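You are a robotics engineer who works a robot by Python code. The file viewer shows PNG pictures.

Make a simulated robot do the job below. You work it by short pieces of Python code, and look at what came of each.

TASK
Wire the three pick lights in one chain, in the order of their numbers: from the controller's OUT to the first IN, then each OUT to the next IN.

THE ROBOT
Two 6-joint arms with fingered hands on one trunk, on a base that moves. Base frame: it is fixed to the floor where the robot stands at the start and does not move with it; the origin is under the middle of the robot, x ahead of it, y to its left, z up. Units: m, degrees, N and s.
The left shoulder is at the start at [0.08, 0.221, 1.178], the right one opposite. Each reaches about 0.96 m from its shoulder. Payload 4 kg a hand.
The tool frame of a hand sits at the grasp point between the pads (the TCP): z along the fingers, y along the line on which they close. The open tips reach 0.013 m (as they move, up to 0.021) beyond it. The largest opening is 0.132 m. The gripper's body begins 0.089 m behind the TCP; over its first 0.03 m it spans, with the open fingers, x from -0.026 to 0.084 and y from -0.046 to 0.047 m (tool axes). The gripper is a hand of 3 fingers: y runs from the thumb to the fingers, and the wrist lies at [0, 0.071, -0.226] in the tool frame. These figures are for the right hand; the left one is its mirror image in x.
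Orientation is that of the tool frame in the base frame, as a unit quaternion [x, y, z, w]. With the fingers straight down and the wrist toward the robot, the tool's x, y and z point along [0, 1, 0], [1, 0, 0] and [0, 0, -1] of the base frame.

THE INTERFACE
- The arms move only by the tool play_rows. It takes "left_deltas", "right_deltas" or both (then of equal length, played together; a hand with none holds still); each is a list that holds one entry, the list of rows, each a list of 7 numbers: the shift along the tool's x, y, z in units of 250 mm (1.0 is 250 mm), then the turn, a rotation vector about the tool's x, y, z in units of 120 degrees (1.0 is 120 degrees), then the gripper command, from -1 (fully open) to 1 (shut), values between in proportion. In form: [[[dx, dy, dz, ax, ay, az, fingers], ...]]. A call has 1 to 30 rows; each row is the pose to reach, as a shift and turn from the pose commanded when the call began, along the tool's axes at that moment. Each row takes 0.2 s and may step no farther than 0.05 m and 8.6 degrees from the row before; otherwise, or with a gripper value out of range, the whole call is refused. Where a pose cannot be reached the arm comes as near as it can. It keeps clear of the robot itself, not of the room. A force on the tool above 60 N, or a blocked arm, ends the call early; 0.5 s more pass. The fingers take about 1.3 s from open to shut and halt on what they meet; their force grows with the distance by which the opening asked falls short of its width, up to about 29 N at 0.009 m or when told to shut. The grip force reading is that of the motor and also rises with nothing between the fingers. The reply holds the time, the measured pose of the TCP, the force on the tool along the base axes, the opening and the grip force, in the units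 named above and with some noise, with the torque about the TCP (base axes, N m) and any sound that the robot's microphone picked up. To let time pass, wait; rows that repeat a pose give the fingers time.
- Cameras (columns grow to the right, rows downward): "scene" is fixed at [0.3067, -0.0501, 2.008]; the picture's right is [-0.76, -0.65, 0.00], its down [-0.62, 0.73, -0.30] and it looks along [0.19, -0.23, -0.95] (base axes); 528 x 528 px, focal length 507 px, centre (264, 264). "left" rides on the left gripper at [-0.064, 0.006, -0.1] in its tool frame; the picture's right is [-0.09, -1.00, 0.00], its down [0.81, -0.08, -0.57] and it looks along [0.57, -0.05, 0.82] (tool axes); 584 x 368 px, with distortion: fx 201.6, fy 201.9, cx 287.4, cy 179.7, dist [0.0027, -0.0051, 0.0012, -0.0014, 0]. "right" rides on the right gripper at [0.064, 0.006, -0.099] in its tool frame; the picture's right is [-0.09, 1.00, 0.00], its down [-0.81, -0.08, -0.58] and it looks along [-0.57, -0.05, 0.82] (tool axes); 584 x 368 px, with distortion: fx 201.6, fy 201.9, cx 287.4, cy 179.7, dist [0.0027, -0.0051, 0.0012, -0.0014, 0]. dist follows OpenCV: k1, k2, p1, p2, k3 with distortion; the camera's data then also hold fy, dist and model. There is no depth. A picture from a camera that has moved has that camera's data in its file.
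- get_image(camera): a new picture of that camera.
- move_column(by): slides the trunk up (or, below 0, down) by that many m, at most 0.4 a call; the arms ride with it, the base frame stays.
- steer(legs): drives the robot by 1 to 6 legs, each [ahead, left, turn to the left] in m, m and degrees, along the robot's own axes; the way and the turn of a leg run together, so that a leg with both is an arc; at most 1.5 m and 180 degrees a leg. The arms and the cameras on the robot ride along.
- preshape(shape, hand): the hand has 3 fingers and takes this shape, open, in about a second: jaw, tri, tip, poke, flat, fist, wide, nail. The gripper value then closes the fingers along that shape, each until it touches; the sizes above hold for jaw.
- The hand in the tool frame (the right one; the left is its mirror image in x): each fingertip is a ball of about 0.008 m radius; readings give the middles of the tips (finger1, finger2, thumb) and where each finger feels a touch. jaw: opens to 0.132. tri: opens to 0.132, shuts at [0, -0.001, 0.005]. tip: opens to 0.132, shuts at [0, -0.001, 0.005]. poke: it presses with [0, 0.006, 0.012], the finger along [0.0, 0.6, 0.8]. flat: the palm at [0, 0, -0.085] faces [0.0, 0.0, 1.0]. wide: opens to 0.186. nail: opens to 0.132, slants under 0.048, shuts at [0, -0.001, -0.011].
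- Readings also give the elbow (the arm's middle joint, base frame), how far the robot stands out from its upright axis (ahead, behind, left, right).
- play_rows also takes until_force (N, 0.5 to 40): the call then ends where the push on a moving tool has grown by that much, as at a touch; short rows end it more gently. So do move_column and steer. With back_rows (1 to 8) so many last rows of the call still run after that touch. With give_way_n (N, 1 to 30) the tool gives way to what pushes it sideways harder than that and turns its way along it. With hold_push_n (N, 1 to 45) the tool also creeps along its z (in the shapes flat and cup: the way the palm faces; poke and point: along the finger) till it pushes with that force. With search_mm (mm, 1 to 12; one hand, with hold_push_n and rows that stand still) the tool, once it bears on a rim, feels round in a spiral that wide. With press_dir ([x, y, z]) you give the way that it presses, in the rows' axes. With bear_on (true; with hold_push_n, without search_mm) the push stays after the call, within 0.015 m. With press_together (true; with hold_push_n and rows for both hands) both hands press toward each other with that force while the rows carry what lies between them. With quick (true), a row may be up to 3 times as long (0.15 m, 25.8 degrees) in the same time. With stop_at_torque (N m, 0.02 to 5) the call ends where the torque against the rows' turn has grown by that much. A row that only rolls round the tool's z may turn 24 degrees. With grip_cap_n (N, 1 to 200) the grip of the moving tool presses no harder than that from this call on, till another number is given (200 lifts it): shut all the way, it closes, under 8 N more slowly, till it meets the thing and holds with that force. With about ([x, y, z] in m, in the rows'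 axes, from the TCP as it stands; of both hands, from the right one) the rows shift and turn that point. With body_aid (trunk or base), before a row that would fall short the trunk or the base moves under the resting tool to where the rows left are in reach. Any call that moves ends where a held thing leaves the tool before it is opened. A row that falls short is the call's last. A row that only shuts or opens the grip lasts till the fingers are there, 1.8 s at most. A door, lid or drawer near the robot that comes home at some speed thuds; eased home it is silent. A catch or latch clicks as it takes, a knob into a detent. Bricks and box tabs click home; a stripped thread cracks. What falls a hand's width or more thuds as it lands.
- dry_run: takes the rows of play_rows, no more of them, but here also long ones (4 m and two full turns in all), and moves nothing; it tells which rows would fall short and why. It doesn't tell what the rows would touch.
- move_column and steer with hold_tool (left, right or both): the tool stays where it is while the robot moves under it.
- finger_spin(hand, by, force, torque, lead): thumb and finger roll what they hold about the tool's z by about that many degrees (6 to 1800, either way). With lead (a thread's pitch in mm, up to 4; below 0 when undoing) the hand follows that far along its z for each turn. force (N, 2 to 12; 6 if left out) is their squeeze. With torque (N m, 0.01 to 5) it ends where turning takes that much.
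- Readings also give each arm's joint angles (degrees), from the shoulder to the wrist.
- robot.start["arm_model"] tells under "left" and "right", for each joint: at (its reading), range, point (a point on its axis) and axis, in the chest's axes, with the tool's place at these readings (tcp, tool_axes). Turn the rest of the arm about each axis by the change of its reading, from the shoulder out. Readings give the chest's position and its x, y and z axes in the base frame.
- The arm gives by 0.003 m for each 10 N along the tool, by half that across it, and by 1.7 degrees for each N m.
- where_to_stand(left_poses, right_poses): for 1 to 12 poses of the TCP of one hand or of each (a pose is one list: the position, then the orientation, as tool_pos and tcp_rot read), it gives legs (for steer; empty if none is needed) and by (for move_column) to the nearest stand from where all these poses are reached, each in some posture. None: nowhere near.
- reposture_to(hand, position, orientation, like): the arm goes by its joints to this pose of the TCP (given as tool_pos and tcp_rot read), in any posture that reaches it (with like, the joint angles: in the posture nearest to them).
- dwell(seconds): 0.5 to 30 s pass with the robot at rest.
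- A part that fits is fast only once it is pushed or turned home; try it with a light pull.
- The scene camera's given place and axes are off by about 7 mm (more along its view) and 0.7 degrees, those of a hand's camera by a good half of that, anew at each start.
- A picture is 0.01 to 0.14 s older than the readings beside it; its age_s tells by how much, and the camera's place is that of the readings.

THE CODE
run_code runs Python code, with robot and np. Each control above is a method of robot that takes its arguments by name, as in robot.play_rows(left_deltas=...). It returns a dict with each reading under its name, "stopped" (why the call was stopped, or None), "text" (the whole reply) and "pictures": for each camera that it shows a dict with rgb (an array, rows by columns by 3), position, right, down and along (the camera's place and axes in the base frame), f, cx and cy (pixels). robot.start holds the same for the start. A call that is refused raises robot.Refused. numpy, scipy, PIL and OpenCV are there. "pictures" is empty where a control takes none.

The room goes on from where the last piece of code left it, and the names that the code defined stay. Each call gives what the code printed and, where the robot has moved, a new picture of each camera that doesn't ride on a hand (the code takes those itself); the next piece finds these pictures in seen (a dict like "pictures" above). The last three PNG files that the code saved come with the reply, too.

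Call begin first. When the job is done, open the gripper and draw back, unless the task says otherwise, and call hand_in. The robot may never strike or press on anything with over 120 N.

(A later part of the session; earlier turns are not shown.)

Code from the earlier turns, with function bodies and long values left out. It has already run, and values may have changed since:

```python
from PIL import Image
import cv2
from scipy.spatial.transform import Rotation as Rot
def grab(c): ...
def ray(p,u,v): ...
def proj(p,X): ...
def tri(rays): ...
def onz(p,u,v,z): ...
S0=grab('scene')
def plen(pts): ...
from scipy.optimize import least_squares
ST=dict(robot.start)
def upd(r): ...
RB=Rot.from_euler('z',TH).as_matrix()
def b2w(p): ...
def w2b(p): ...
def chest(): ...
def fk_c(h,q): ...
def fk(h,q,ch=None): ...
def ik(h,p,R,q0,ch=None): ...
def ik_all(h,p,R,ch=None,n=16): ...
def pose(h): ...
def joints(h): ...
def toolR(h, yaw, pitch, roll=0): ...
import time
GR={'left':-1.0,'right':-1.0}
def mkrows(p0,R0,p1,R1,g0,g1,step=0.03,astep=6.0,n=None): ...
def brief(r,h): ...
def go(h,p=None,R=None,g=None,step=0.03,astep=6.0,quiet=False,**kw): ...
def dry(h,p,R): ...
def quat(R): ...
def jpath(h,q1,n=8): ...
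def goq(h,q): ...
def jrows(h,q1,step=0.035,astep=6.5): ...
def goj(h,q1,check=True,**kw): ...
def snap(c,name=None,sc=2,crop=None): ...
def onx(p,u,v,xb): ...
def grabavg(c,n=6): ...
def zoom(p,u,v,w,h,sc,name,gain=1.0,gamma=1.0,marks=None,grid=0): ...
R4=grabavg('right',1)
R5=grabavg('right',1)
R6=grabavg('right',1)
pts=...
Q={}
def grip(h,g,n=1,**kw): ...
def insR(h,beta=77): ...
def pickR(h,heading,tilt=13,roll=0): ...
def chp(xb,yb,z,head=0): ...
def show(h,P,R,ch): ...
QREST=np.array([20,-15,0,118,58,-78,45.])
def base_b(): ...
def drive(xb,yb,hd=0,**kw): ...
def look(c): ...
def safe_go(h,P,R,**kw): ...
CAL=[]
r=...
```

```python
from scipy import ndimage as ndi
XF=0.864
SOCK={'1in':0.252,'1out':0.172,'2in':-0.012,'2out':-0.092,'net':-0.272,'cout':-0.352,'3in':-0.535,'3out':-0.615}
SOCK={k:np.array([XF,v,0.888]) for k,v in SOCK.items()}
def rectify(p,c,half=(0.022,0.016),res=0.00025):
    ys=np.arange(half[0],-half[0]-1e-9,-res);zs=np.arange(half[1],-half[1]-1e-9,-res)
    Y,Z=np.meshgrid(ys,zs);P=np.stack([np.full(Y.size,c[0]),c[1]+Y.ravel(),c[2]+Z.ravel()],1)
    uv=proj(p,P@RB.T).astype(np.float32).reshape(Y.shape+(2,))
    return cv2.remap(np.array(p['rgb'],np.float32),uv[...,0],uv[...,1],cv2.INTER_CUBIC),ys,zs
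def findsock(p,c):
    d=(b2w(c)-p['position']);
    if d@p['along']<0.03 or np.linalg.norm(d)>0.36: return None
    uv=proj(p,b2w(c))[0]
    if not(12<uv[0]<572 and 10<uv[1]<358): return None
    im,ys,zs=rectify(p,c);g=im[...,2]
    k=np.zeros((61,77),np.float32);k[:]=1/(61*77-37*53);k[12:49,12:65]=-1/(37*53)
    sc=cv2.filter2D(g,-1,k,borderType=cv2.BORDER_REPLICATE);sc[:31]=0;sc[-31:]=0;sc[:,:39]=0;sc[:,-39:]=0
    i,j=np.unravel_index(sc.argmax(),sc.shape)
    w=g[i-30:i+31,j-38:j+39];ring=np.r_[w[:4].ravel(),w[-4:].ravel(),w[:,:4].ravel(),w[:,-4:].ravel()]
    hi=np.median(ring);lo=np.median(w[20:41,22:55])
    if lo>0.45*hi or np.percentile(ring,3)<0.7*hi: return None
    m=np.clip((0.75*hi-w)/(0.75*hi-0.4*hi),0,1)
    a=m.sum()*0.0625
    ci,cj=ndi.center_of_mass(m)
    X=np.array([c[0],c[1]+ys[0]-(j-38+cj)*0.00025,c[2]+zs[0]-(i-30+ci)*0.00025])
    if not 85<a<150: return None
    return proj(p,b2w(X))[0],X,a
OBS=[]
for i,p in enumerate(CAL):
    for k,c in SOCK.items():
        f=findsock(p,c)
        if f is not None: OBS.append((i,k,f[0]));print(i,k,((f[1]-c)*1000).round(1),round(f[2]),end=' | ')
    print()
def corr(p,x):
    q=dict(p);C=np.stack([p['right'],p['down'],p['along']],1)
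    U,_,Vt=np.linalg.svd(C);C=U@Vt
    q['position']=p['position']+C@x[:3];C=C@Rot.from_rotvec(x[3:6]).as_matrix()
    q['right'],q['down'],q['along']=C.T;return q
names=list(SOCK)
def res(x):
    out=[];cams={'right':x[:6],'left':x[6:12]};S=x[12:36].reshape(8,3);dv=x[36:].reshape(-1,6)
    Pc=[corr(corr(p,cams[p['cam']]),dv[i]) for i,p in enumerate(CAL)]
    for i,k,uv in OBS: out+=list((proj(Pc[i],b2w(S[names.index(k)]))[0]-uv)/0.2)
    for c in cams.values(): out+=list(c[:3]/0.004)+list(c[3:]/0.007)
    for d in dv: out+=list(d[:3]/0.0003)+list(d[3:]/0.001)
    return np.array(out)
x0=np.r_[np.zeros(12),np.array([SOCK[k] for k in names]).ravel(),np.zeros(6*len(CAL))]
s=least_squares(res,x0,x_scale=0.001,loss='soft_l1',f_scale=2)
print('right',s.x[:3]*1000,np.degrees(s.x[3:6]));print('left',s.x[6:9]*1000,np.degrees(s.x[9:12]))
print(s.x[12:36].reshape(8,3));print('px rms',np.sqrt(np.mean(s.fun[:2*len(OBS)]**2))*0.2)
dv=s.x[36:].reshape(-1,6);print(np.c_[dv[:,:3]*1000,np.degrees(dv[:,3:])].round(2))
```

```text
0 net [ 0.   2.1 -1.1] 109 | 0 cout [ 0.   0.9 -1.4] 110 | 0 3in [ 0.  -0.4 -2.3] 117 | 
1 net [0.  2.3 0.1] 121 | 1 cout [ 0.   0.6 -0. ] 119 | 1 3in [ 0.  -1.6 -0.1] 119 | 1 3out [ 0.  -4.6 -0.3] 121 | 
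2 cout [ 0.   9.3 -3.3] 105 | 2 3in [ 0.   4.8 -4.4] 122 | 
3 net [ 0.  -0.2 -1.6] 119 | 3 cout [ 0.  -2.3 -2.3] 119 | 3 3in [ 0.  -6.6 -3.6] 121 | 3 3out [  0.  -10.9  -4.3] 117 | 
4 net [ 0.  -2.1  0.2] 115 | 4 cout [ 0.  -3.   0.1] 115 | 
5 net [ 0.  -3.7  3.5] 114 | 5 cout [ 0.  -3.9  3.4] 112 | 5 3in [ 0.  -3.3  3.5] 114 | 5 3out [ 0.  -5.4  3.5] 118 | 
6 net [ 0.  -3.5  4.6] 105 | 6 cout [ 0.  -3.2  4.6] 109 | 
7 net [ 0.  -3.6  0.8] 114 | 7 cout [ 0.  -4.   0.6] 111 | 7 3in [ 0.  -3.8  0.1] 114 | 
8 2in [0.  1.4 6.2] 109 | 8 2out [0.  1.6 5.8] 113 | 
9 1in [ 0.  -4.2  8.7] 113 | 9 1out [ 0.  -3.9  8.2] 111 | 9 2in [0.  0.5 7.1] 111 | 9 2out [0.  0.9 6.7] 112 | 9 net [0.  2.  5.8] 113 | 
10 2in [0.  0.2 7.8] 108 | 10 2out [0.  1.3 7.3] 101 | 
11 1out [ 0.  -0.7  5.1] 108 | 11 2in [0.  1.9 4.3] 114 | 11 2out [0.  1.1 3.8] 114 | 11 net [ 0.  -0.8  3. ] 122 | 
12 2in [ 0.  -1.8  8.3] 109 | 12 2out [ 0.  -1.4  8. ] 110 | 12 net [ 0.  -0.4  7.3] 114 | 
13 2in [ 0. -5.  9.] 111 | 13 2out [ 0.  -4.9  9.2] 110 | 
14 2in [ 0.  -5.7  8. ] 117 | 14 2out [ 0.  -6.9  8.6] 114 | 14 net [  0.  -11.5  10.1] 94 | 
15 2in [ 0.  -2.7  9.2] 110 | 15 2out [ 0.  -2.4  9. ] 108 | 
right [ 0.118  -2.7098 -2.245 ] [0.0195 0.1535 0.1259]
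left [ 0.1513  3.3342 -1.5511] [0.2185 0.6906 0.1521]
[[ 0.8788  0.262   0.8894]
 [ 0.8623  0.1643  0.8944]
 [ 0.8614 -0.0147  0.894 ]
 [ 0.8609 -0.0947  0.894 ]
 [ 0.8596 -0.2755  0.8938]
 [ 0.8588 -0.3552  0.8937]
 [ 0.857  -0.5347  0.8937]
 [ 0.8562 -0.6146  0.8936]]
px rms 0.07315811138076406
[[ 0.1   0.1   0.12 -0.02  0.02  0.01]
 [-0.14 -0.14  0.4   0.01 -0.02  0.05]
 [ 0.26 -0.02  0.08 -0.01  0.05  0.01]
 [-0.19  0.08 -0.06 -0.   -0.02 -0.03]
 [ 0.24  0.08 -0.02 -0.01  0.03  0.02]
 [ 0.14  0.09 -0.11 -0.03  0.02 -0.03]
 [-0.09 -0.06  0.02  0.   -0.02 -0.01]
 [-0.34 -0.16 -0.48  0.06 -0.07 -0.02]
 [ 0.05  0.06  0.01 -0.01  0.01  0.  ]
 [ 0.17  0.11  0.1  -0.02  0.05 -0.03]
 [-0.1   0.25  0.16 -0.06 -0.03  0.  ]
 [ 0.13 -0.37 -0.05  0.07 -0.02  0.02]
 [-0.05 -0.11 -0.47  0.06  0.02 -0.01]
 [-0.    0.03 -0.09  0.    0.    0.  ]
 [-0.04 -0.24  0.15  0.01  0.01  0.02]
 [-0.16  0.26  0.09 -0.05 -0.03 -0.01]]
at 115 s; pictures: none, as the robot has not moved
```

```python
CC={'right':s.x[:6].copy(),'left':s.x[6:12].copy()}
SW={k:b2w(s.x[12:36].reshape(8,3)[i]) for i,k in enumerate(names)}
CALc=[corr(corr(p,CC[p['cam']]),dv[i]) for i,p in enumerate(CAL)]
TH=np.radians(-16.45);RB=Rot.from_euler('z',TH).as_matrix()
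SOCK={k:w2b(v) for k,v in SW.items()};SOCK['1in']=SOCK['1out']+[0,0.08,0]
for k,v in SOCK.items(): print(k,v)
XF=np.mean([v[0] for v in SOCK.values()])
def look(c):
    p=grab(c);p['rgb']=np.array(p['rgb']);p['cam']=c
    p=corr(p,CC[c]);p['tp'],p['tR']=pose(c);return p
def base_b():
    x,y,h=ST['robot x, y, heading'];return w2b((x,y,0))[:2],h+16.45
def drive(xb,yb,hd=0,**kw):
    x,y,h=ST['robot x, y, heading'];legs=[]
    d=b2w((xb,yb,0))-np.array([x,y,0]);dl=Rot.from_euler('z',-h,degrees=True).apply(d)
    turn=hd-16.45-h
    if abs(turn)>1.5 and np.linalg.norm(d)>0.01:
        d2=Rot.from_euler('z',-(h+turn),degrees=True).apply(d)
        legs=[[0,0,float(turn)],[float(d2[0]),float(d2[1]),0]]
    elif abs(turn)>1.5: legs=[[0,0,float(turn)]]
    else: legs=[[float(dl[0]),float(dl[1]),0]]
    r=upd(robot.steer(legs=legs,**kw));print('base',base_b(),r['stopped'],'stands out',ST['stands out'],'chest z',ST['chest position'][2]);return r
Rc=[corr(p,CC['right']) for p in(R4,R5,R6)]
for k,uv in pts.items():
    X,e=tri([ray(p,*u) for p,u in zip(Rc,uv)]);Q[k]=w2b(X);print(k,w2b(X),e)
print('bottom nf',onx(Rc[2],250,163,Q['nf'][0]),'bottom fb',onx(Rc[1],280,289.5,Q['fb'][0]))
# green button
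def green_c(p,c):
    uv=proj(p,b2w(c))[0];a=p['rgb'].astype(float);m=(a[...,1]>a[...,0]*1.5)&(a[...,1]>a[...,2]*1.3)&(a[...,1]>40)
    lab,n=ndi.label(m);cs_=np.array(ndi.center_of_mass(m,lab,range(1,n+1)))[:,::-1];i=np.argmin(np.linalg.norm(cs_-uv,axis=1));return cs_[i],(lab==i+1).sum()
rs=[]
for i in range(8,16):
    c,a=green_c(CALc[i],SOCK['2out']+[0,0.005,0.035]);rs.append(ray(CALc[i],*c))
X,e=tri(rs);print('button',w2b(X)-SOCK['2out'],e)
im,ys,zs=rectify(CALc[9],SOCK['2out']+[0,0.04,0.03],half=(0.09,0.06),res=0.0002);Image.fromarray(np.clip(im,0,255).astype(np.uint8)).save('a.png')
zoom(CALc[14],270,180,120,220,5,'b',gain=1.6,grid=20)
```

```text
1in [0.861  0.2511 0.8944]
1out [0.861  0.1711 0.8944]
2in [ 0.8615 -0.008   0.894 ]
2out [ 0.8616 -0.0879  0.894 ]
net [ 0.8618 -0.2688  0.8938]
cout [ 0.8615 -0.3485  0.8937]
3in [ 0.8612 -0.528   0.8937]
3out [ 0.861  -0.6079  0.8936]
ff [ 0.6325 -0.3495  0.7921] [0.0012, 0.0007, 0.0012]
fb [ 0.6326 -0.3728  0.7916] [0.0011, 0.0008, 0.0012]
nb [ 0.6215 -0.3728  0.7912] [0.0013, 0.001, 0.0015]
nf [ 0.6217 -0.3496  0.7915] [0.0013, 0.0007, 0.0013]
nose_far [ 0.6309 -0.3488  0.7908] [0.001, 0.0005, 0.0012]
nose_near [ 0.6231 -0.3488  0.7903] [0.0013, 0.0007, 0.0015]
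tip [ 0.6271 -0.3362  0.7905] [0.0013, 0.0007, 0.0015]
relief [ 0.6265 -0.3851  0.7852] [0.0013, 0.0009, 0.0013]
bottom nf [ 0.6217 -0.3508  0.7789] bottom fb [ 0.6326 -0.3721  0.7755]
button [-0.0007  0.0098  0.038 ] [0.0003, 0.0002, 0.0008, 0.0004, 0.0004, 0.0005, 0.0002, 0.0001]
b origin 210 70 scale 5
at 115 s; pictures: a.png, b.png
```

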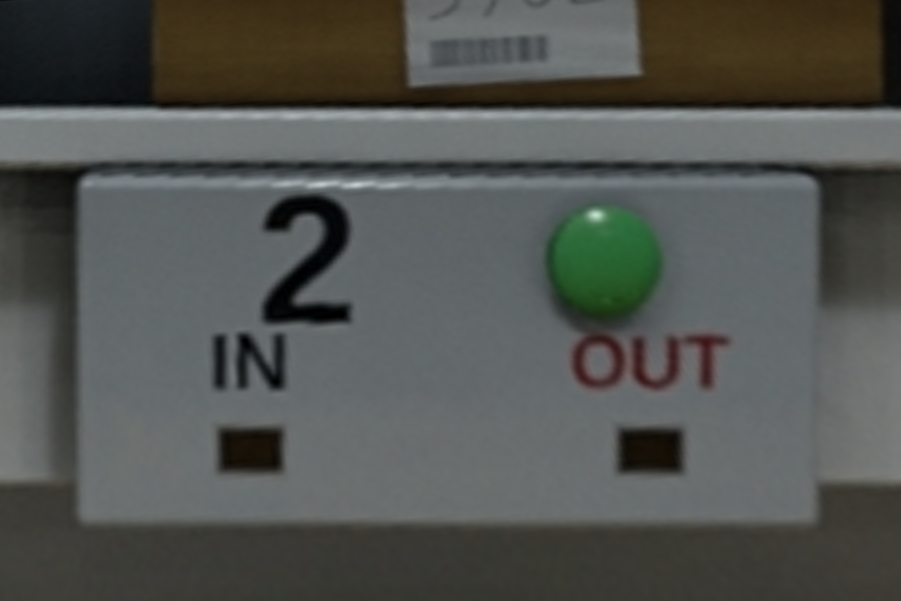

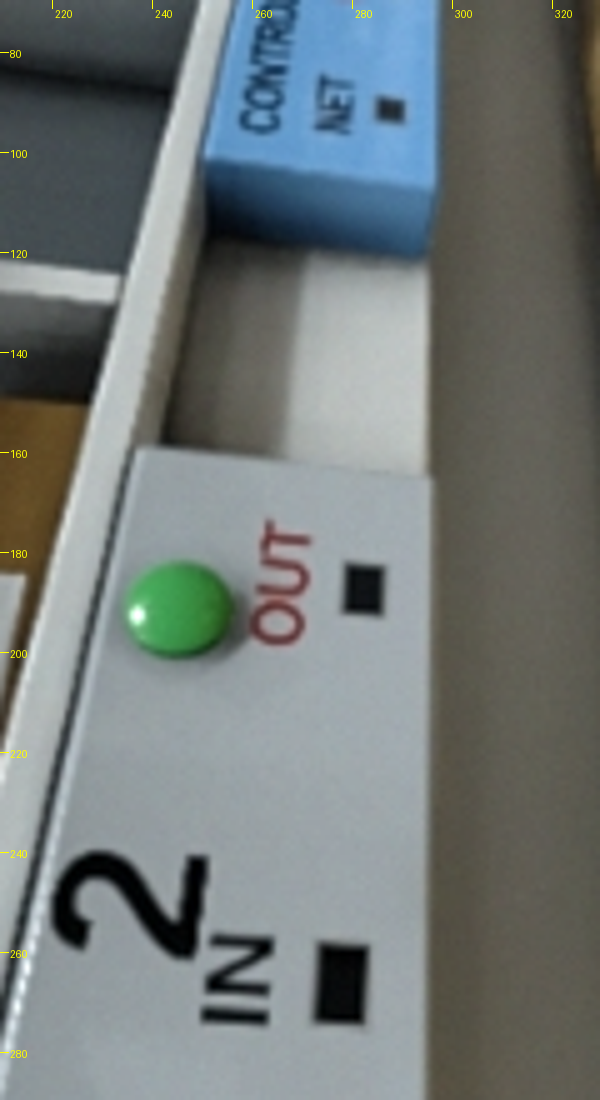

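```python
print(base_b(),ST['chest position'])
for k,(u,v) in {'y1':(646,970),'y2':(646,1019),'y2tip':(677,1020),'g1':(615,814),'g2':(621,863)}.items(): print(k,w2b(onz(S0,u/3,v/3,0.785)))
def ikb(h,P,R,ch=None,q0=None):
    q,e=ik(h,b2w(P),R,joints(h) if q0 is None else q0,ch);return q,e
for cz in(1.33,1.42):
    ch=chp(0.116,-0.247,cz)
    q=[0,0,0,90,30,-60,120]
    for P,hd,roll in [((0.53,0.02,0.79),-123,0),((0.53,0.02,0.87),-123,0),((0.52,-0.15,0.87),-95,0),((0.55,-0.35,0.87),-80,0),((0.65,-0.4,0.89),-40,-30),((0.72,-0.37,0.894),-10,-60),((0.78,-0.349,0.894),0,-90),((0.842,-0.349,0.894),0,-90)]:
        q,e=ikb('left',P,pickR('left',hd,13,roll),ch,q);print(cz,P,hd,roll,q.round(0),round(e,3))
print(np.degrees(Rot.from_matrix(pickR('left',0,13,-90).T@insR('left')).magnitude()))
```

```text
(array([ 0.1185, -0.2466]), 0.14999999999999858) [0.0415, -0.2686, 1.33]
y1 [0.5688 0.0103 0.785 ]
y2 [0.5348 0.0312 0.785 ]
y2tip [0.5204 0.0108 0.785 ]
g1 [ 0.696  -0.0372  0.785 ]
g2 [ 0.6568 -0.0193  0.785 ]
1.33 (0.53, 0.02, 0.79) -123 0 [ 23.  -7.   0. 113.  39. -89. 134.] 0.0
1.33 (0.53, 0.02, 0.87) -123 0 [  23.   -4.    0.  123.   40. -100.  143.] 0.0
1.33 (0.52, -0.15, 0.87) -95 0 [  1. -18.   0. 131.  24. -72. 172.] 0.074
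1.33 (0.55, -0.35, 0.87) -80 0 [-15. -13.   0. 111.  36. -42. 172.] 0.232
1.33 (0.65, -0.4, 0.89) -40 -30 [-36.  70.   0.   2. 164.  73.  95.] 0.115
1.33 (0.72, -0.37, 0.894) -10 -60 [-32.  67.   0.   2. 164.  64. 126.] 0.2
1.33 (0.78, -0.349, 0.894) 0 -90 [-26.  43.   0.   2. 153. -22. 172.] 0.231
1.33 (0.842, -0.349, 0.894) 0 -90 [-26.  48.   0.   2. 155. -13. 172.] 0.227
1.42 (0.53, 0.02, 0.79) -123 0 [ 23.  -8.   0.  98.  40. -78. 125.] 0.0
1.42 (0.53, 0.02, 0.87) -123 0 [ 23.  -7.   0. 111.  39. -88. 133.] 0.0
1.42 (0.52, -0.15, 0.87) -95 0 [ -2. -19.   0. 118.  22. -59. 172.] 0.055
1.42 (0.55, -0.35, 0.87) -80 0 [-19. -10.   0.  95.  39. -31. 172.] 0.206
1.42 (0.65, -0.4, 0.89) -40 -30 [-36.  62.   0.   2. 164.  62.  98.] 0.085
1.42 (0.72, -0.37, 0.894) -10 -60 [-31.  57.   0.   2. 164.  45. 133.] 0.17
1.42 (0.78, -0.349, 0.894) 0 -90 [-26.  40.   0.   2. 151. -20. 172.] 0.198
1.42 (0.842, -0.349, 0.894) 0 -90 [-25.  43.   0.   2. 153. -13. 172.] 0.204
1.332766412173123e-14
at 115 s; pictures: none, as the robot has not moved
```

```python
ch=chp(0.116,-0.247,1.36)
qa,e=ikb('left',(0.53,0.02,0.87),pickR('left',-123),ch,[23,-4,0,123,-140,100,-37]);print(qa,e)
qb,e=ikb('left',(0.76,-0.35,0.894),insR('left'),ch,[0,30,0,60,-130,72,96]);print(qb,e)
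for s_ in np.linspace(0,1,7):
    p,R,_=fk('left',qa+(qb-qa)*s_,ch);f=w2b(R[:,0]*np.cos(np.radians(13))+R[:,2]*np.sin(np.radians(13)));print(w2b(p).round(3),f.round(2),w2b(R[:,2]).round(2))
drive(-0.12,-0.247)
r=upd(robot.move_column(by=0.10))
qt=np.array([23,-4,0,115,-140,85,-37.])
try:
    goq('left',qt)
except robot.Refused as e: print(e)
```

```text
[  22.7125   -5.2576    0.      119.3938 -140.8682   96.1629  -40.1559] 2.2639267192076678e-11
[ -11.3448   24.4319    0.       59.8691 -131.0719   67.9006  101.8354] 5.791281473944223e-10
[0.53 0.02 0.87] [-0.54 -0.84  0.  ] [-0.12 -0.19 -0.97]
[ 0.557 -0.042  0.862] [-0.3  -0.91  0.3 ] [-0.25 -0.45 -0.86]
[ 0.59  -0.109  0.867] [ 0.02 -0.86  0.52] [-0.31 -0.67 -0.67]
[ 0.629 -0.176  0.879] [ 0.37 -0.7   0.6 ] [-0.29 -0.85 -0.44]
[ 0.672 -0.239  0.892] [ 0.69 -0.49  0.53] [-0.18 -0.96 -0.22]
[ 0.718 -0.297  0.899] [ 0.92 -0.24  0.32] [ 0.   -1.   -0.06]
[ 0.76  -0.35   0.894] [ 1.  0. -0.] [ 0.22 -0.97  0.  ]
base (array([-0.1255, -0.2453]), 0.4499999999999993) None stands out [0.584, 0.29, 0.389, 0.39] chest z 1.3284
left t 125.0 pos_b [0.3318 0.0276 0.9291] F_b [-0.4 -1.1 -1.2] w 0.1316 gf 0.1 q [23.1, -4.3, 0.0, 115.7, -140.2, 85.2, -36.9] stopped: None
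at 125 s; pictures: scene
```

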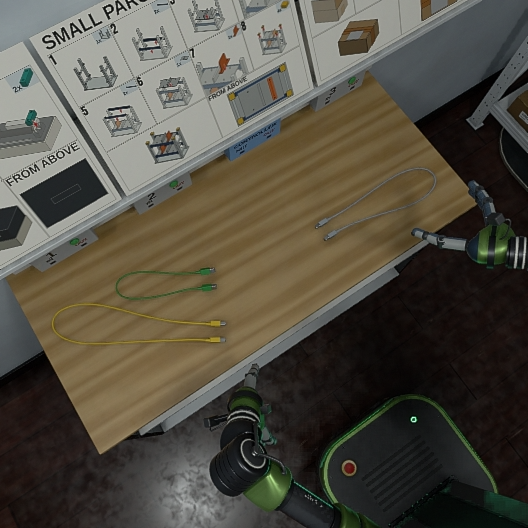

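```python
drive(0.115,-0.22)
r=upd(robot.move_column(by=-0.05))
def settle(t=0.5): return upd(robot.dwell(seconds=t))
grip('left',0.3)
safe_go('left',b2w((0.535,0.031,0.86)),pickR('left',-123,13));settle();A=look('left')
safe_go('left',b2w((0.49,-0.02,0.84)),pickR('left',-123,13));settle();B=look('left')
zoom(A,292,184,584,368,2,'left')
c=b2w((0.535,0.031,0.785))
zoom(A,*proj(A,c)[0],70,70,12,'a',grid=10);zoom(B,*proj(B,c)[0],70,70,12,'b',grid=10)
```

```text
base (array([ 0.1145, -0.2244]), 0.5499999999999989) None stands out [0.584, 0.29, 0.419, 0.389] chest z 1.4293
left g 0.3 w 0.0462 gf 0.0 tips [[-0.0122, 0.0313, 0.0043], [0.0123, 0.0315, 0.0051], [-0.0002, -0.032, 0.0043]] F [ 1.2  0.3 -0.1] None []
left t 131.9 pos_b [0.5359 0.0316 0.8582] F_b [-1.   0.6  0.1] w 0.0466 gf 0.2 q [19.7, -6.9, 0.0, 116.2, -141.8, 90.8, -41.6] stopped: None
  > left joints allow a turn about the tool's z of: [40.0, -30.0]
left t 133.4 pos_b [ 0.4906 -0.0196  0.8396] F_b [-0.9  0.2 -0.3] w 0.0468 gf 0.0 q [12.9, -16.6, 0.0, 121.4, -144.0, 83.2, -39.0] stopped: None
  > left joints allow a turn about the tool's z of: [50.0, -20.0]
left origin 0 0 scale 2
a origin 251 72 scale 12
b origin 278 -25 scale 12
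at 134 s; pictures: scene, left.png, a.png, b.png
```

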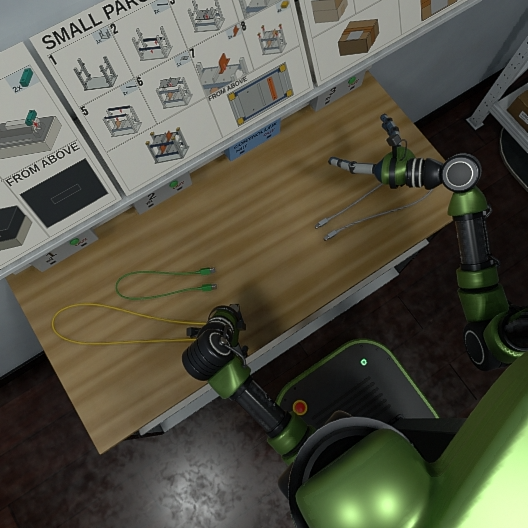

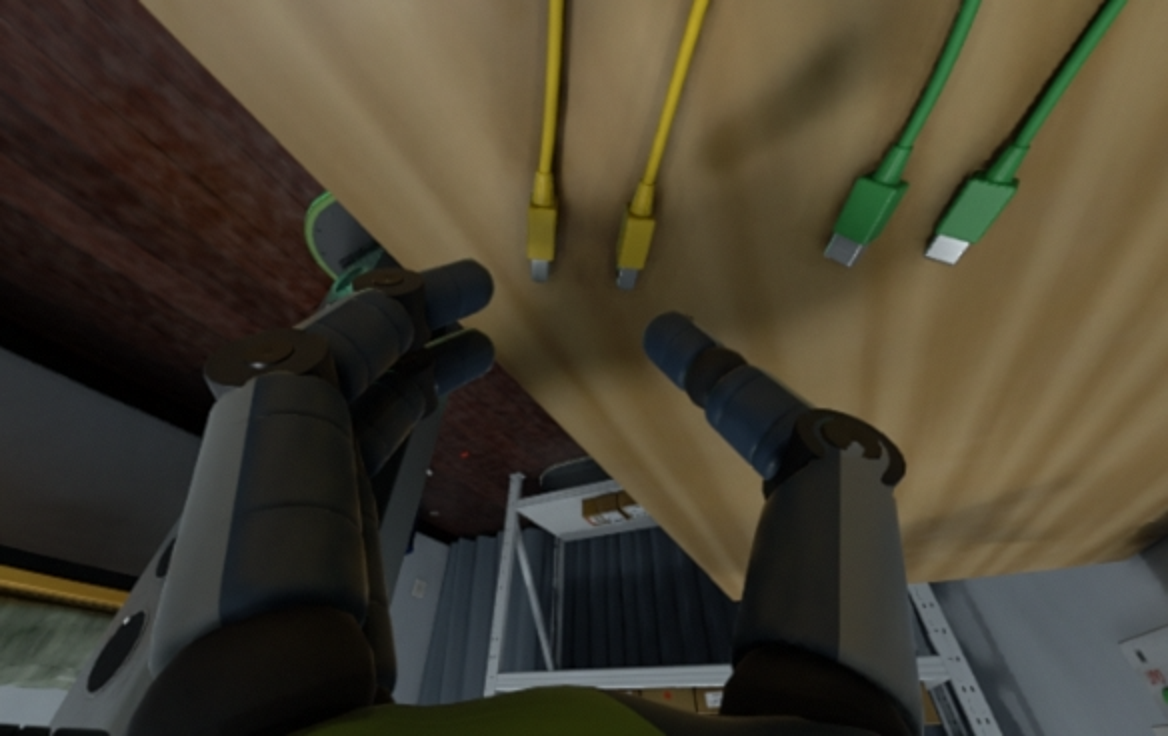

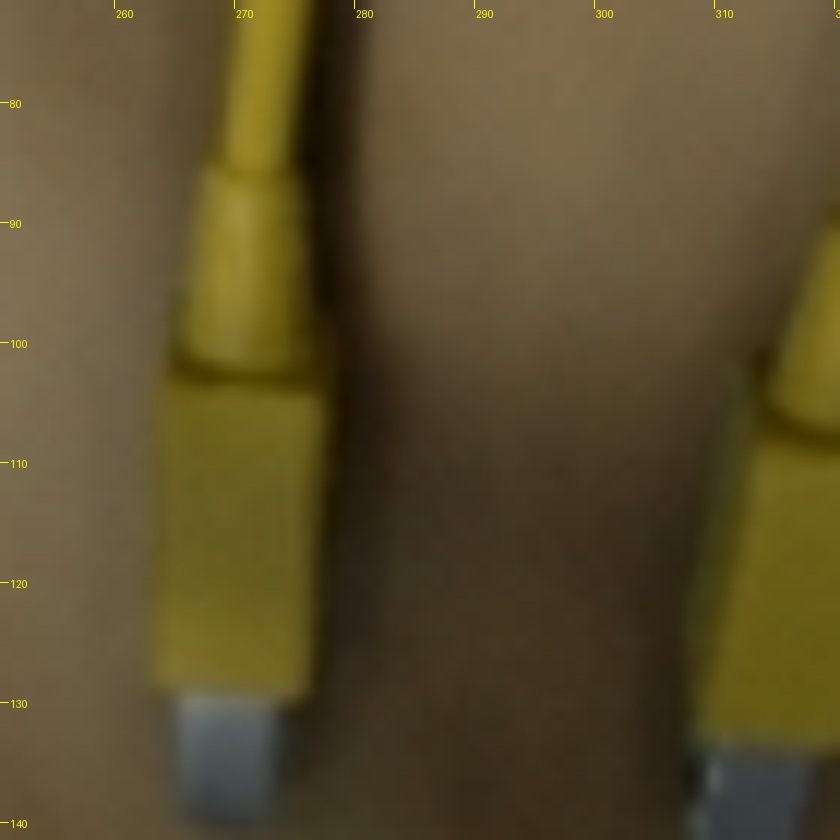

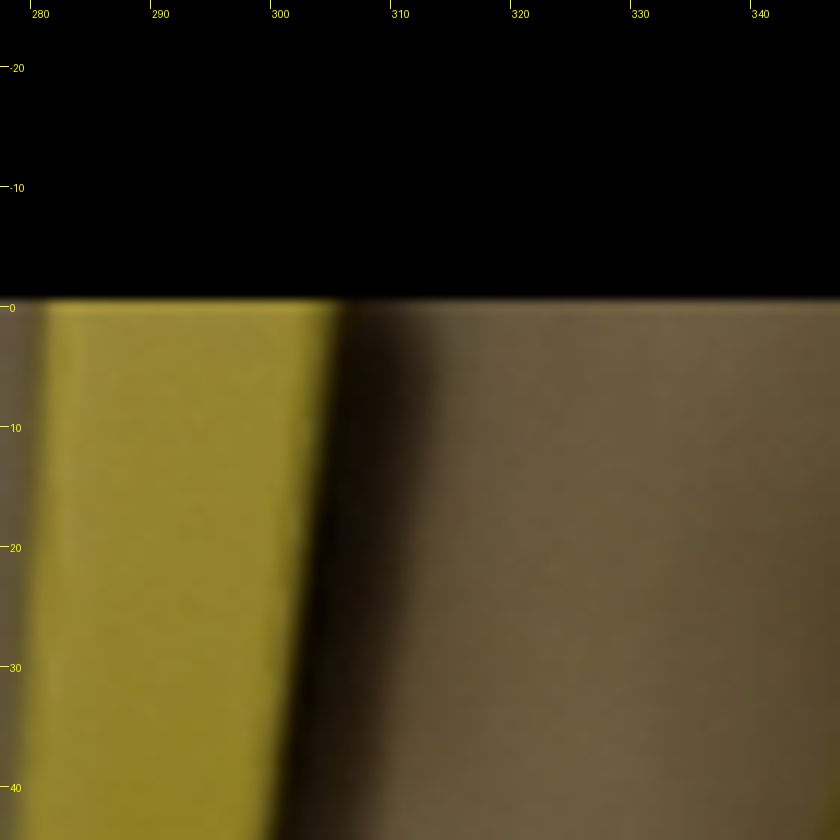

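```python
from PIL import ImageDraw
from scipy.optimize import minimize
DIM=dict(L=0.0237,W=0.014,T=0.011,nl=0.013,nw=0.0117,nt=0.008,ch=0.002,rl=0.012,r0=0.0042,r1=0.003)
# plug frame: origin middle of the body's front face; x forward, y wide, z thin
def plug_edges(D=None):
    D=D or DIM;E=[];L,W,T=D['L'],D['W']/2,D['T']/2;nl,w,t,c=D['nl'],D['nw']/2,D['nt']/2,D['ch']
    ex,ey,ez=np.eye(3)
    for a in(1,-1):
        for b in(1,-1):
            E.append(((-L,a*W,b*T),(0,a*W,b*T),a*ey,b*ez))
            E.append(((0,a*w,b*t),(nl-c,a*w,b*t),a*ey,b*ez))
            E.append(((nl-c,a*w,b*t),(nl,a*w,b*(t-c)),a*ey,(ex+b*ez)/1.414))
        for x,n in((0,ex),(-L,-ex)):
            E.append(((x,a*W,-T),(x,a*W,T),a*ey,n));E.append(((x,-W,a*T),(x,W,a*T),a*ez,n))
        E.append(((nl,a*w,-(t-c)),(nl,a*w,t-c),a*ey,ex))
        E.append(((nl,-w,a*(t-c)),(nl,w,a*(t-c)),(ex+a*ez)/1.414,ex))
        E.append(((nl-c,-w,a*t),(nl-c,w,a*t),(ex+a*ez)/1.414,a*ez))
    return E
def hitbox(o,P,lo,hi):
    d=P-o
    with np.errstate(divide='ignore',invalid='ignore'):
        t1=(np.array(lo)-o)/d;t2=(np.array(hi)-o)/d
    tn=np.minimum(t1,t2).max(1);tf=np.maximum(t1,t2).min(1);return (tn<tf)&(tn<0.997)
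def hitsph(o,P,c,r):
    d=P-o;L=np.linalg.norm(d,axis=1);u=d/L[:,None];t=u@(c-o);return (np.linalg.norm(o+u*t[:,None]-c,axis=1)<r)&(t<L+0.002)
def finger_balls(h):
    tp,tR=pose(h);out=[]
    for t in ST[h+'_fingertips']:
        t=np.array(t);d=np.array([0,np.sign(t[1])*0.85,-0.52])
        for s_,r_ in((0,.0088),(.006,.0088),(.012,.009),(.019,.0105),(.027,.0105),(.035,.0105),(.044,.014)): out.append((tp+tR@(t+d*s_),r_))
    return out
def samples(p,X,R,balls=(),D=None,ds=0.0012):
    D=D or DIM;o=R.T@(p['position']-X);P=[];Tn=[];Wt=[]
    for a,b,n1,n2 in plug_edges(D):
        a=np.array(a);b=np.array(b);v=o-(a+b)/2;v/=np.linalg.norm(v);f1,f2=n1@v,n2@v
        if max(f1,f2)<0.03: continue
        n=max(1,int(np.linalg.norm(b-a)/ds))
        for s_ in (np.arange(n)+.5)/n: P.append(a+(b-a)*s_);Tn.append((b-a)/np.linalg.norm(b-a));Wt.append(1.0 if min(f1,f2)<0.03 else 0.6)
    sd=np.cross([1,0,0],o);sd/=np.linalg.norm(sd)
    for sg in(1,-1):
        a=np.array([-D['L'],0,0])+sg*sd*D['r0'];b=np.array([-D['L']-D['rl'],0,0])+sg*sd*D['r1']
        for s_ in np.linspace(.1,.9,8): P.append(a+(b-a)*s_);Tn.append((b-a)/np.linalg.norm(b-a));Wt.append(.7)
    P=np.array(P);Tn=np.array(Tn);Wt=np.array(Wt);e=0.0002
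    k=~hitbox(o,P,(-D['L']+e,-D['W']/2+e,-D['T']/2+e),(-e,D['W']/2-e,D['T']/2-e))&~hitbox(o,P,(0,-D['nw']/2+e,-D['nt']/2+e),(D['nl']-D['ch'],D['nw']/2-e,D['nt']/2-e))
    for x in(3,6,9,12): k&=~(hitsph(o,P,np.array([-D['L']-x/1000,0,0]),0.0035)&(P[:,0]>-D['L']-1e-6))
    for c,r_ in balls: k&=~hitsph(o,P,R.T@(c-X),r_)
    return P[k],Tn[k],Wt[k]
def feats(p,sig):
    key='F%.2f'%sig
    if key not in p:
        a=np.array(p['rgb'],np.float32)+8;S=a.sum(2)
        F=np.stack([np.log(S)*0.6,3*(a[...,0]-a[...,1])/S,3*(a[...,1]+a[...,0]-2*a[...,2])/S/1.7],2)
        p[key]=np.concatenate([ndi.gaussian_filter(F,(sig,sig,0),order=(0,1,0)),ndi.gaussian_filter(F,(sig,sig,0),order=(1,0,0))],2).astype(np.float32)
    return p[key]
def bil(F,uv):
    u=np.clip(uv[:,0],0,F.shape[1]-1.001);v=np.clip(uv[:,1],0,F.shape[0]-1.001);i=v.astype(int);j=u.astype(int);a=(v-i)[:,None];b=(u-j)[:,None]
    ok=((u==uv[:,0])&(v==uv[:,1]))[:,None]
    return ok*(F[i,j]*(1-a)*(1-b)+F[i+1,j]*a*(1-b)+F[i,j+1]*(1-a)*b+F[i+1,j+1]*a*b)
def fproj(p,X):
    d=X-p['position'];z=d@p['along'];x=d@p['right']/z;y=d@p['down']/z;k1,k2,p1,p2,_=p['dist'];r2=x*x+y*y;g=1+k1*r2+k2*r2*r2
    return np.stack([p['cx']+p['f']*(x*g+2*p1*x*y+p2*(r2+2*x*x)),p['cy']+p['fy']*(y*g+p1*(r2+2*y*y)+2*p2*x*y)],1)
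def escore(p,X,R,S,sig):
    P,Tn,Wt=S;uv=fproj(p,X+P@R.T);t=fproj(p,X+(P+Tn*1e-3)@R.T)-uv;l=np.linalg.norm(t,axis=1);t/=l[:,None]+1e-9
    G=bil(feats(p,sig),uv);gn=np.linalg.norm(G[:,:3]*t[:,1:2]-G[:,3:]*t[:,0:1],axis=1);gt=np.linalg.norm(G[:,:3]*t[:,0:1]+G[:,3:]*t[:,1:2],axis=1)
    return (Wt*np.minimum(l,1.5)*(np.sqrt(gn*sig+0.01)-0.5*np.sqrt(gt*sig+0.01))).sum()
PC=np.array([-0.008,0,0])
def fitplug(views,X,R,spread=(0.0015,4),n=10,prior=None,seed=0,sigs=(1.3,0.7)):
    rs=np.random.RandomState(seed);best=[]
    def ap(X,R,x):
        R2=R@Rot.from_rotvec(x[3:]*0.05).as_matrix();return X+R@PC+R@(x[:3]*0.001)-R2@PC,R2
    for i in range(n):
        Xi,Ri=ap(X,R,np.r_[rs.randn(3)*spread[0]*1000,rs.randn(3)*np.radians(spread[1])/0.05]*(i>0))
        for sig in sigs:
            S=[samples(p,Xi,Ri,p.get('balls',())) for p in views]
            def f(x):
                a,b=ap(Xi,Ri,x);return -sum(escore(p,a,b,s_,sig) for p,s_ in zip(views,S))+(prior(a,b) if prior else 0)
            o=minimize(f,np.zeros(6),method='BFGS',options=dict(maxiter=40,eps=0.02));Xi,Ri=ap(Xi,Ri,o.x)
        best.append((o.fun,Xi,Ri))
    best.sort(key=lambda b:b[0]);print('fit scores',[round(b[0],1) for b in best[:5]],'spread deg',[round(np.degrees(Rot.from_matrix(b[2].T@best[0][2]).magnitude()),1) for b in best[1:4]])
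    return best[0][1:]
def overlay(views,X,R,name='a',size=520,extra=None,span=0.036):
    ims=[]
    for p in views:
        c=X+R@np.array([-0.010,0,0]);uv=proj(p,c)[0];w=int(2*span*p['f']/((c-p['position'])@p['along']));w=max(w,30);sc=max(2,size//w)
        gain=min(2.2,150/np.percentile(p['rgb'][max(0,int(uv[1]-w/2)):int(uv[1]+w/2),max(0,int(uv[0]-w/2)):int(uv[0]+w/2)],90))
        im=zoom(p,*uv,w,w,sc,None,gain=gain,grid=10);u0,v0=int(round(uv[0]-w/2)),int(round(uv[1]-w/2));d=ImageDraw.Draw(im)
        P=samples(p,X,R,p.get('balls',()))[0]
        for m in proj(p,X+P@R.T):
            a,b=(m[0]-u0+.5)*sc,(m[1]-v0+.5)*sc;d.ellipse([a-1,b-1,a+1,b+1],fill=(255,0,0))
        if extra is not None:
            for m in proj(p,extra):
                a,b=(m[0]-u0+.5)*sc,(m[1]-v0+.5)*sc;d.ellipse([a-1.5,b-1.5,a+1.5,b+1.5],fill=(0,255,255))
        ims.append(np.array(im.resize((size,size))))
    Image.fromarray(np.hstack(ims)).save(name+'.png')
def plugR(heading,roll=0,pitch=0):
    # roll 0: on its side (wide axis up)
    return RB@Rot.from_euler('ZYX',[heading,-pitch,90+roll],degrees=True).as_matrix()
def pdesc(X,R):
    e=Rot.from_matrix(RB.T@R).as_euler('ZYX',degrees=True);print('plug front',w2b(X),'heading %.1f pitch %.1f roll(0=on side) %.1f'%(e[0],-e[1],(e[2]-90+90)%180-90));return e
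safe_go('left',b2w((0.575,0.01,0.83)),pickR('left',-123,13));settle();C=look('left')
X=onz(A,269,129,0.791)-[0,0,0.007]
t=time.time();X,R=fitplug([A,B,C],X,plugR(-123));print(time.time()-t);pdesc(X,R);overlay([A,B,C],X,R)
```

```text
left t 135.0 pos_b [0.5744 0.0084 0.8293] F_b [-0.8 -0.8  0.3] w 0.0468 gf 0.0 q [14.3, -3.1, 0.0, 107.4, -143.3, 83.8, -40.3] stopped: None
  > left joints allow a turn about the tool's z of: [50.0, -30.0]
fit scores [np.float64(-87.7), np.float64(-84.8), np.float64(-84.0), np.float64(-83.9), np.float64(-83.9)] spread deg [np.float64(4.9), np.float64(5.8), np.float64(5.2)]
10.028272867202759
plug front [0.5161 0.023  0.7877] heading -122.6 pitch -2.6 roll(0=on side) 1.8
at 135 s; pictures: scene, a.png
```

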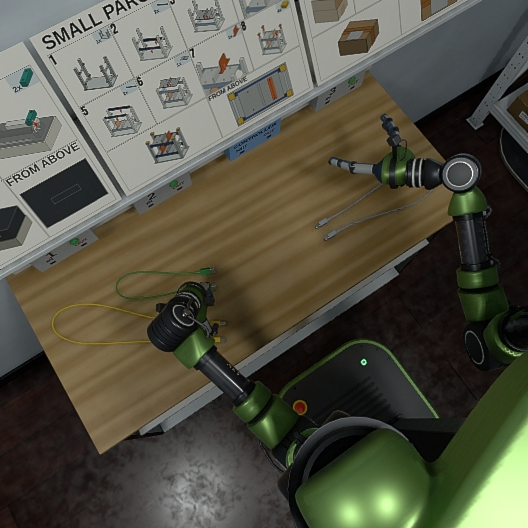

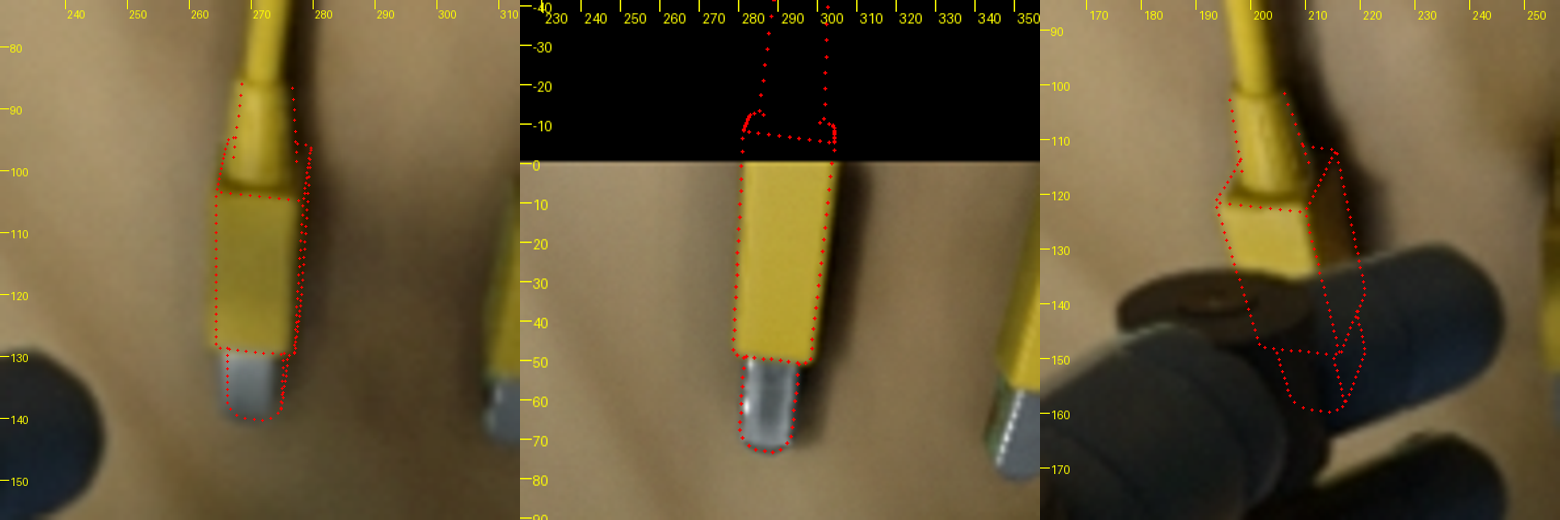

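```python
def avgpose(h,n=4):
    ps=[];qs=[];tips=[]
    for i in range(n):
        r=settle();ps.append(r[h+'_tool_pos']);qs.append(r[h+'_tcp_rot']);tips.append(r[h+'_fingertips'])
    ST[h+'_tool_pos']=np.mean(ps,0).tolist();ST[h+'_tcp_rot']=Rot.from_quat(qs).mean().as_quat().tolist();ST[h+'_fingertips']=np.mean(tips,0).round(4).tolist()
    return np.std(ps,0)
print(avgpose('left',8))
def fine(h,P,R,tol=0.0004,it=3):
    for i in range(it):
        avgpose(h,3);p,Rm=pose(h);e=P-p;a=np.degrees(Rot.from_matrix(R@Rm.T).magnitude())
        if np.linalg.norm(e)<tol and a<0.4: break
        go(h,P,R,quiet=True)
    else:
        avgpose(h,3);p,Rm=pose(h);e=P-p;a=np.degrees(Rot.from_matrix(R@Rm.T).magnitude())
    print('fine',h,'err mm',(w2b(e)*1000).round(2),'deg %.2f'%a)
def grasp_pose(h,Xp,heading,sf=0.008,tilt=11,zt=0.780,lift=0.0,roll=0):
    R=pickR(h,heading,tilt,roll);f=b2w((np.cos(np.radians(heading)),np.sin(np.radians(heading)),0))
    sx=-1 if h=='right' else 1
    front=np.array([sx*0.012,0,0.005]);rear=np.array([-sx*0.012,0,0.005])
    P=Xp-f*sf-R@front;P[2]=zt+0.008+lift-(R@rear)[2];return P,R
Xy2=X.copy()
go('left',pose('left')[0]+[0,0,0.015],quiet=True)
grip('left',0.62)
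P,R=grasp_pose('left',Xy2,-122.8,lift=0.022)
safe_go('left',P,R);fine('left',P,R)
A=look('left');A['balls']=finger_balls('left')
X,Rp=fitplug([A],Xy2,plugR(-122.8),n=3,prior=lambda a,b:((a[2]-0.787)/0.0005)**2+(np.degrees(np.arccos(min(1,abs(b[2,1]))))/1.5)**2);pdesc(X,Rp)
overlay([A],X,Rp,size=700)
```

```text
[0. 0. 0.]
left g 0.62 w 0.0262 gf 0.0 tips [[-0.0122, 0.0182, 0.004], [0.0119, 0.0174, 0.0034], [0.0005, -0.0179, 0.0022]] F [-0.2  0.8 -0.8] None []
left t 142.3 pos_b [0.5276 0.0385 0.8179] F_b [-0.5  0.2 -0.6] w 0.0267 gf 0.0 q [20.7, -10.2, 0.0, 112.5, -142.6, 84.0, -47.7] stopped: None
  > left joints allow a turn about the tool's z of: [50.0, -30.0]
fine left err mm [ 1.7  -1.32 -0.7 ] deg 0.24
fit scores [np.float64(-31.2), np.float64(-31.2), np.float64(-31.2)] spread deg [np.float64(0.0), np.float64(0.0)]
plug front [0.5154 0.0223 0.787 ] heading -123.3 pitch 0.0 roll(0=on side) 0.0
at 150 s; pictures: scene, a.png
```

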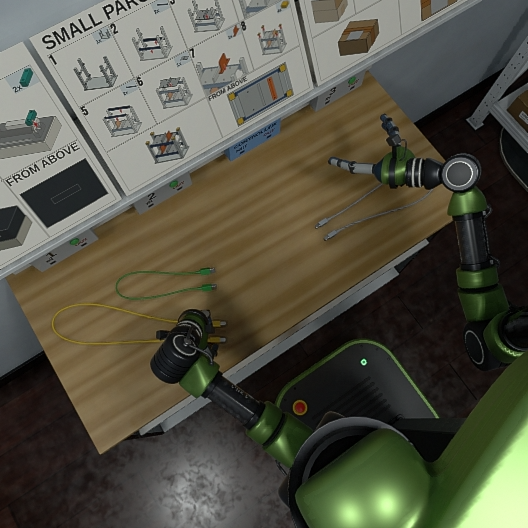

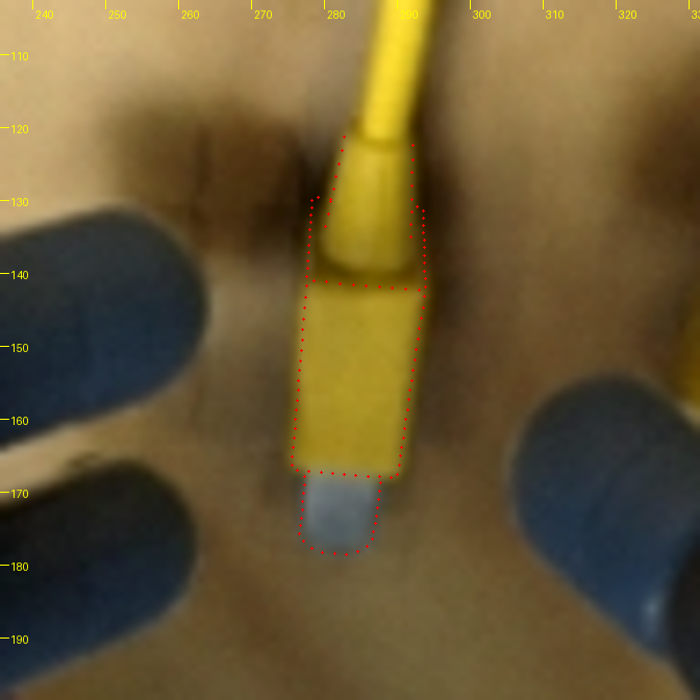

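```python
def step(h,d=(0,0,0),rv=(0,0,0),n=1,hold=0,g=None,**kw):
    # d: shift in bench axes (m); rv: turn in bench axes (deg)
    p0,R0=pose(h);g=GR[h] if g is None else g
    dt=R0.T@b2w(d);rt=R0.T@b2w(rv)
    rows=[list(map(float,np.r_[dt*s/0.25,rt*s/120,g])) for s in np.arange(1,n+1)/n];rows+=[rows[-1]]*hold
    r=upd(robot.play_rows(**{h+'_deltas':[rows]},**kw));GR[h]=g;return r
p0=pose('left')[0];cum=np.zeros(3)
for d in [(0,0,0),(1,0,0),(1,0,0),(1,0,0),(-1,0,0),(-1,0,0),(-1,0,0),(0,1,0),(0,1,0),(0,1,0),(0,-1,0),(0,-1,0),(0,-1,0),(0,0,1),(0,0,1),(0,0,-1),(0,0,-1)]:
    r=step('left',np.array(d)/1000);a=pose('left')[0];settle();cum+=d
    print(cum,(w2b(a-p0)*1000).round(1),(w2b(pose('left')[0]-p0)*1000).round(1),joints('left'),ST['chest position'])
```

```text
[0. 0. 0.] [0. 0. 0.] [0. 0. 0.] [  21.2   -9.5    0.   112.1 -142.2   85.3  -48. ] [0.0495, -0.2466, 1.379]
[1. 0. 0.] [ 1.3 -1.3 -0.1] [ 1.3 -1.3 -0.1] [  21.2   -9.4    0.   111.9 -142.2   85.2  -48. ] [0.0495, -0.2466, 1.379]
[2. 0. 0.] [ 3.1  0.1 -0.5] [ 3.1  0.1 -0.5] [  21.1   -9.3    0.   111.9 -142.3   85.3  -47.9] [0.0495, -0.2466, 1.379]
[3. 0. 0.] [ 3.9 -0.9 -0.5] [ 3.8 -1.3 -0.8] [  20.9   -9.2    0.   111.7 -142.3   85.1  -47.7] [0.0495, -0.2466, 1.379]
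[2. 0. 0.] [ 3.  -1.7  0.5] [ 3.  -1.6  0.6] [  21.1   -9.4    0.   112.  -142.3   85.3  -47.8] [0.0495, -0.2466, 1.379]
[1. 0. 0.] [ 3.1 -1.6  0.6] [ 3.1 -1.6  0.6] [  21.1   -9.4    0.   112.  -142.3   85.3  -47.8] [0.0495, -0.2466, 1.379]
[0. 0. 0.] [-0.6 -0.5  0.7] [-0.9 -0.8  1. ] [  21.2   -9.6    0.   112.2 -142.2   85.3  -47.9] [0.0495, -0.2466, 1.379]
[0. 1. 0.] [-1.  -0.7  1. ] [1.5 0.3 0.4] [  21.3   -9.6    0.   112.1 -142.2   85.4  -48.1] [0.0495, -0.2466, 1.379]
[0. 2. 0.] [1.5 0.4 0.5] [0.3 1.5 0.3] [  21.4   -9.5    0.   112.2 -142.2   85.5  -48.1] [0.0495, -0.2466, 1.379]
[0. 3. 0.] [0.2 1.5 0.3] [-0.1  3.7  0.4] [  21.6   -9.5    0.   112.1 -142.1   85.6  -48.3] [0.0495, -0.2466, 1.379]
[0. 2. 0.] [0.2 0.4 1.7] [-0.2  0.2  1.2] [  21.6   -9.6    0.   112.2 -142.1   85.6  -48.2] [0.0495, -0.2466, 1.379]
[0. 1. 0.] [ 0.7 -0.8  1.1] [0.1 0.7 0.1] [  21.4   -9.5    0.   112.1 -142.2   85.5  -48. ] [0.0495, -0.2466, 1.379]
[0. 0. 0.] [-0.6 -0.3 -0.6] [-0.6 -0.3 -0.6] [  21.2   -9.7    0.   112.2 -142.2   85.3  -48. ] [0.0495, -0.2466, 1.379]
[0. 0. 1.] [-0.1 -1.2  0.8] [-0.2 -1.2  0.8] [  21.2   -9.7    0.   112.3 -142.2   85.4  -47.9] [0.0495, -0.2466, 1.379]
[0. 0. 2.] [ 0.9 -1.1  1.2] [ 0.9 -0.8  0.9] [  21.1   -9.6    0.   112.4 -142.3   85.4  -47.8] [0.0495, -0.2466, 1.379]
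[0. 0. 1.] [-0.1 -2.3  1.6] [-0.2 -2.4  1.5] [  21.1   -9.7    0.   112.4 -142.3   85.4  -47.8] [0.0495, -0.2466, 1.379]
[0. 0. 0.] [ 0.  -2.1  0.4] [ 0.1 -2.1  0.5] [  21.1   -9.6    0.   112.2 -142.3   85.3  -47.8] [0.0494, -0.2466, 1.379]
at 167 s; pictures: scene
```

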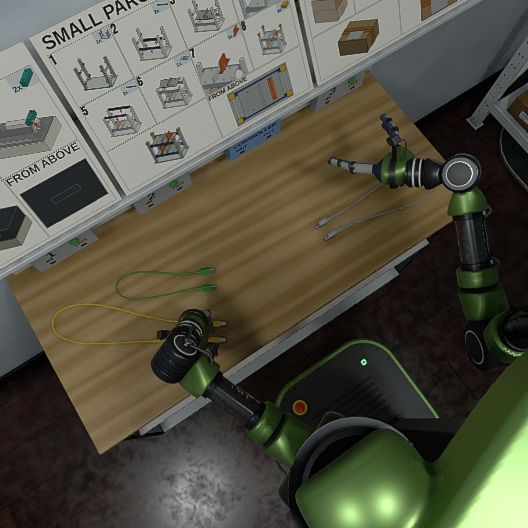

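```python
def track(p,q,uv,w=14):
    u,v=int(uv[0]),int(uv[1]);a=np.array(p['rgb'],np.float32).sum(2);b=np.array(q['rgb'],np.float32).sum(2)
    a=np.log(a+20);b=np.log(b+20)
    m=cv2.matchTemplate(b[v-w-12:v+w+13,u-w-12:u+w+13],a[v-w:v+w+1,u-w:u+w+1],cv2.TM_CCOEFF_NORMED);i,j=np.unravel_index(m.argmax(),m.shape)
    i=min(max(i,1),23);j=min(max(j,1),23)
    sub=lambda a,b,c:0.5*(a-c)/(a-2*b+c)
    return np.array([j-12+sub(*m[i,j-1:j+2]),i-12+sub(*m[i-1:i+2,j])])
A=look('left');uv0=proj(A,X+Rp@[-0.02,0.007,0])[0];Pt=X+Rp@[-0.02,0.007,0];cum=np.zeros(3)
for d in [(1,0,0),(1,0,0),(1,0,0),(-1,0,0),(-1,0,0),(-1,0,0),(0,1,0),(0,1,0),(0,-1,0),(0,-1,0),(0,0,1),(0,0,1),(0,0,-1),(0,0,-1)]:
    r=step('left',np.array(d)/1000);settle();cum+=d;B=look('left')
    print(cum,'seen',track(A,B,uv0).round(1),'by command',(proj(A,Pt-b2w(cum/1000))[0]-uv0).round(1),'by reading',(proj(B,Pt)[0]-uv0).round(1))
```

```text
[1. 0. 0.] seen [0. 0.] by command [-1.3  0.5] by reading [0.1 0.1]
[2. 0. 0.] seen [-1.9  0.9] by command [-2.6  1.1] by reading [-3.1  0. ]
[3. 0. 0.] seen [-4.  2.] by command [-3.9  1.6] by reading [-2.4  1. ]
[2. 0. 0.] seen [-1.9  1.2] by command [-2.6  1.1] by reading [-2.4 -0.7]
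[1. 0. 0.] seen [0.1 1. ] by command [-1.3  0.5] by reading [ 0.7 -1.3]
[0. 0. 0.] seen [-0.   1.1] by command [0. 0.] by reading [ 0.6 -1.3]
[0. 1. 0.] seen [0.6 2.2] by command [0.7 1.1] by reading [-0.6  2. ]
[0. 2. 0.] seen [1.  2.5] by command [1.4 2.1] by reading [0.1 1. ]
[0. 1. 0.] seen [1.  2.5] by command [0.7 1.1] by reading [0.1 1. ]
[0. 0. 0.] seen [0.4 0.3] by command [0. 0.] by reading [-0.3 -1.6]
[0. 0. 1.] seen [0.7 0.5] by command [ 0.  -0.9] by reading [1.8 0.3]
[0. 0. 2.] seen [ 1.1 -0.2] by command [ 0.  -1.7] by reading [ 1.4 -1.5]
[0. 0. 1.] seen [0.3 0.5] by command [ 0.  -0.9] by reading [ 0.1 -0.1]
[0. 0. 0.] seen [0.6 1.4] by command [0. 0.] by reading [-0.3  0.9]
at 180 s; pictures: scene
```

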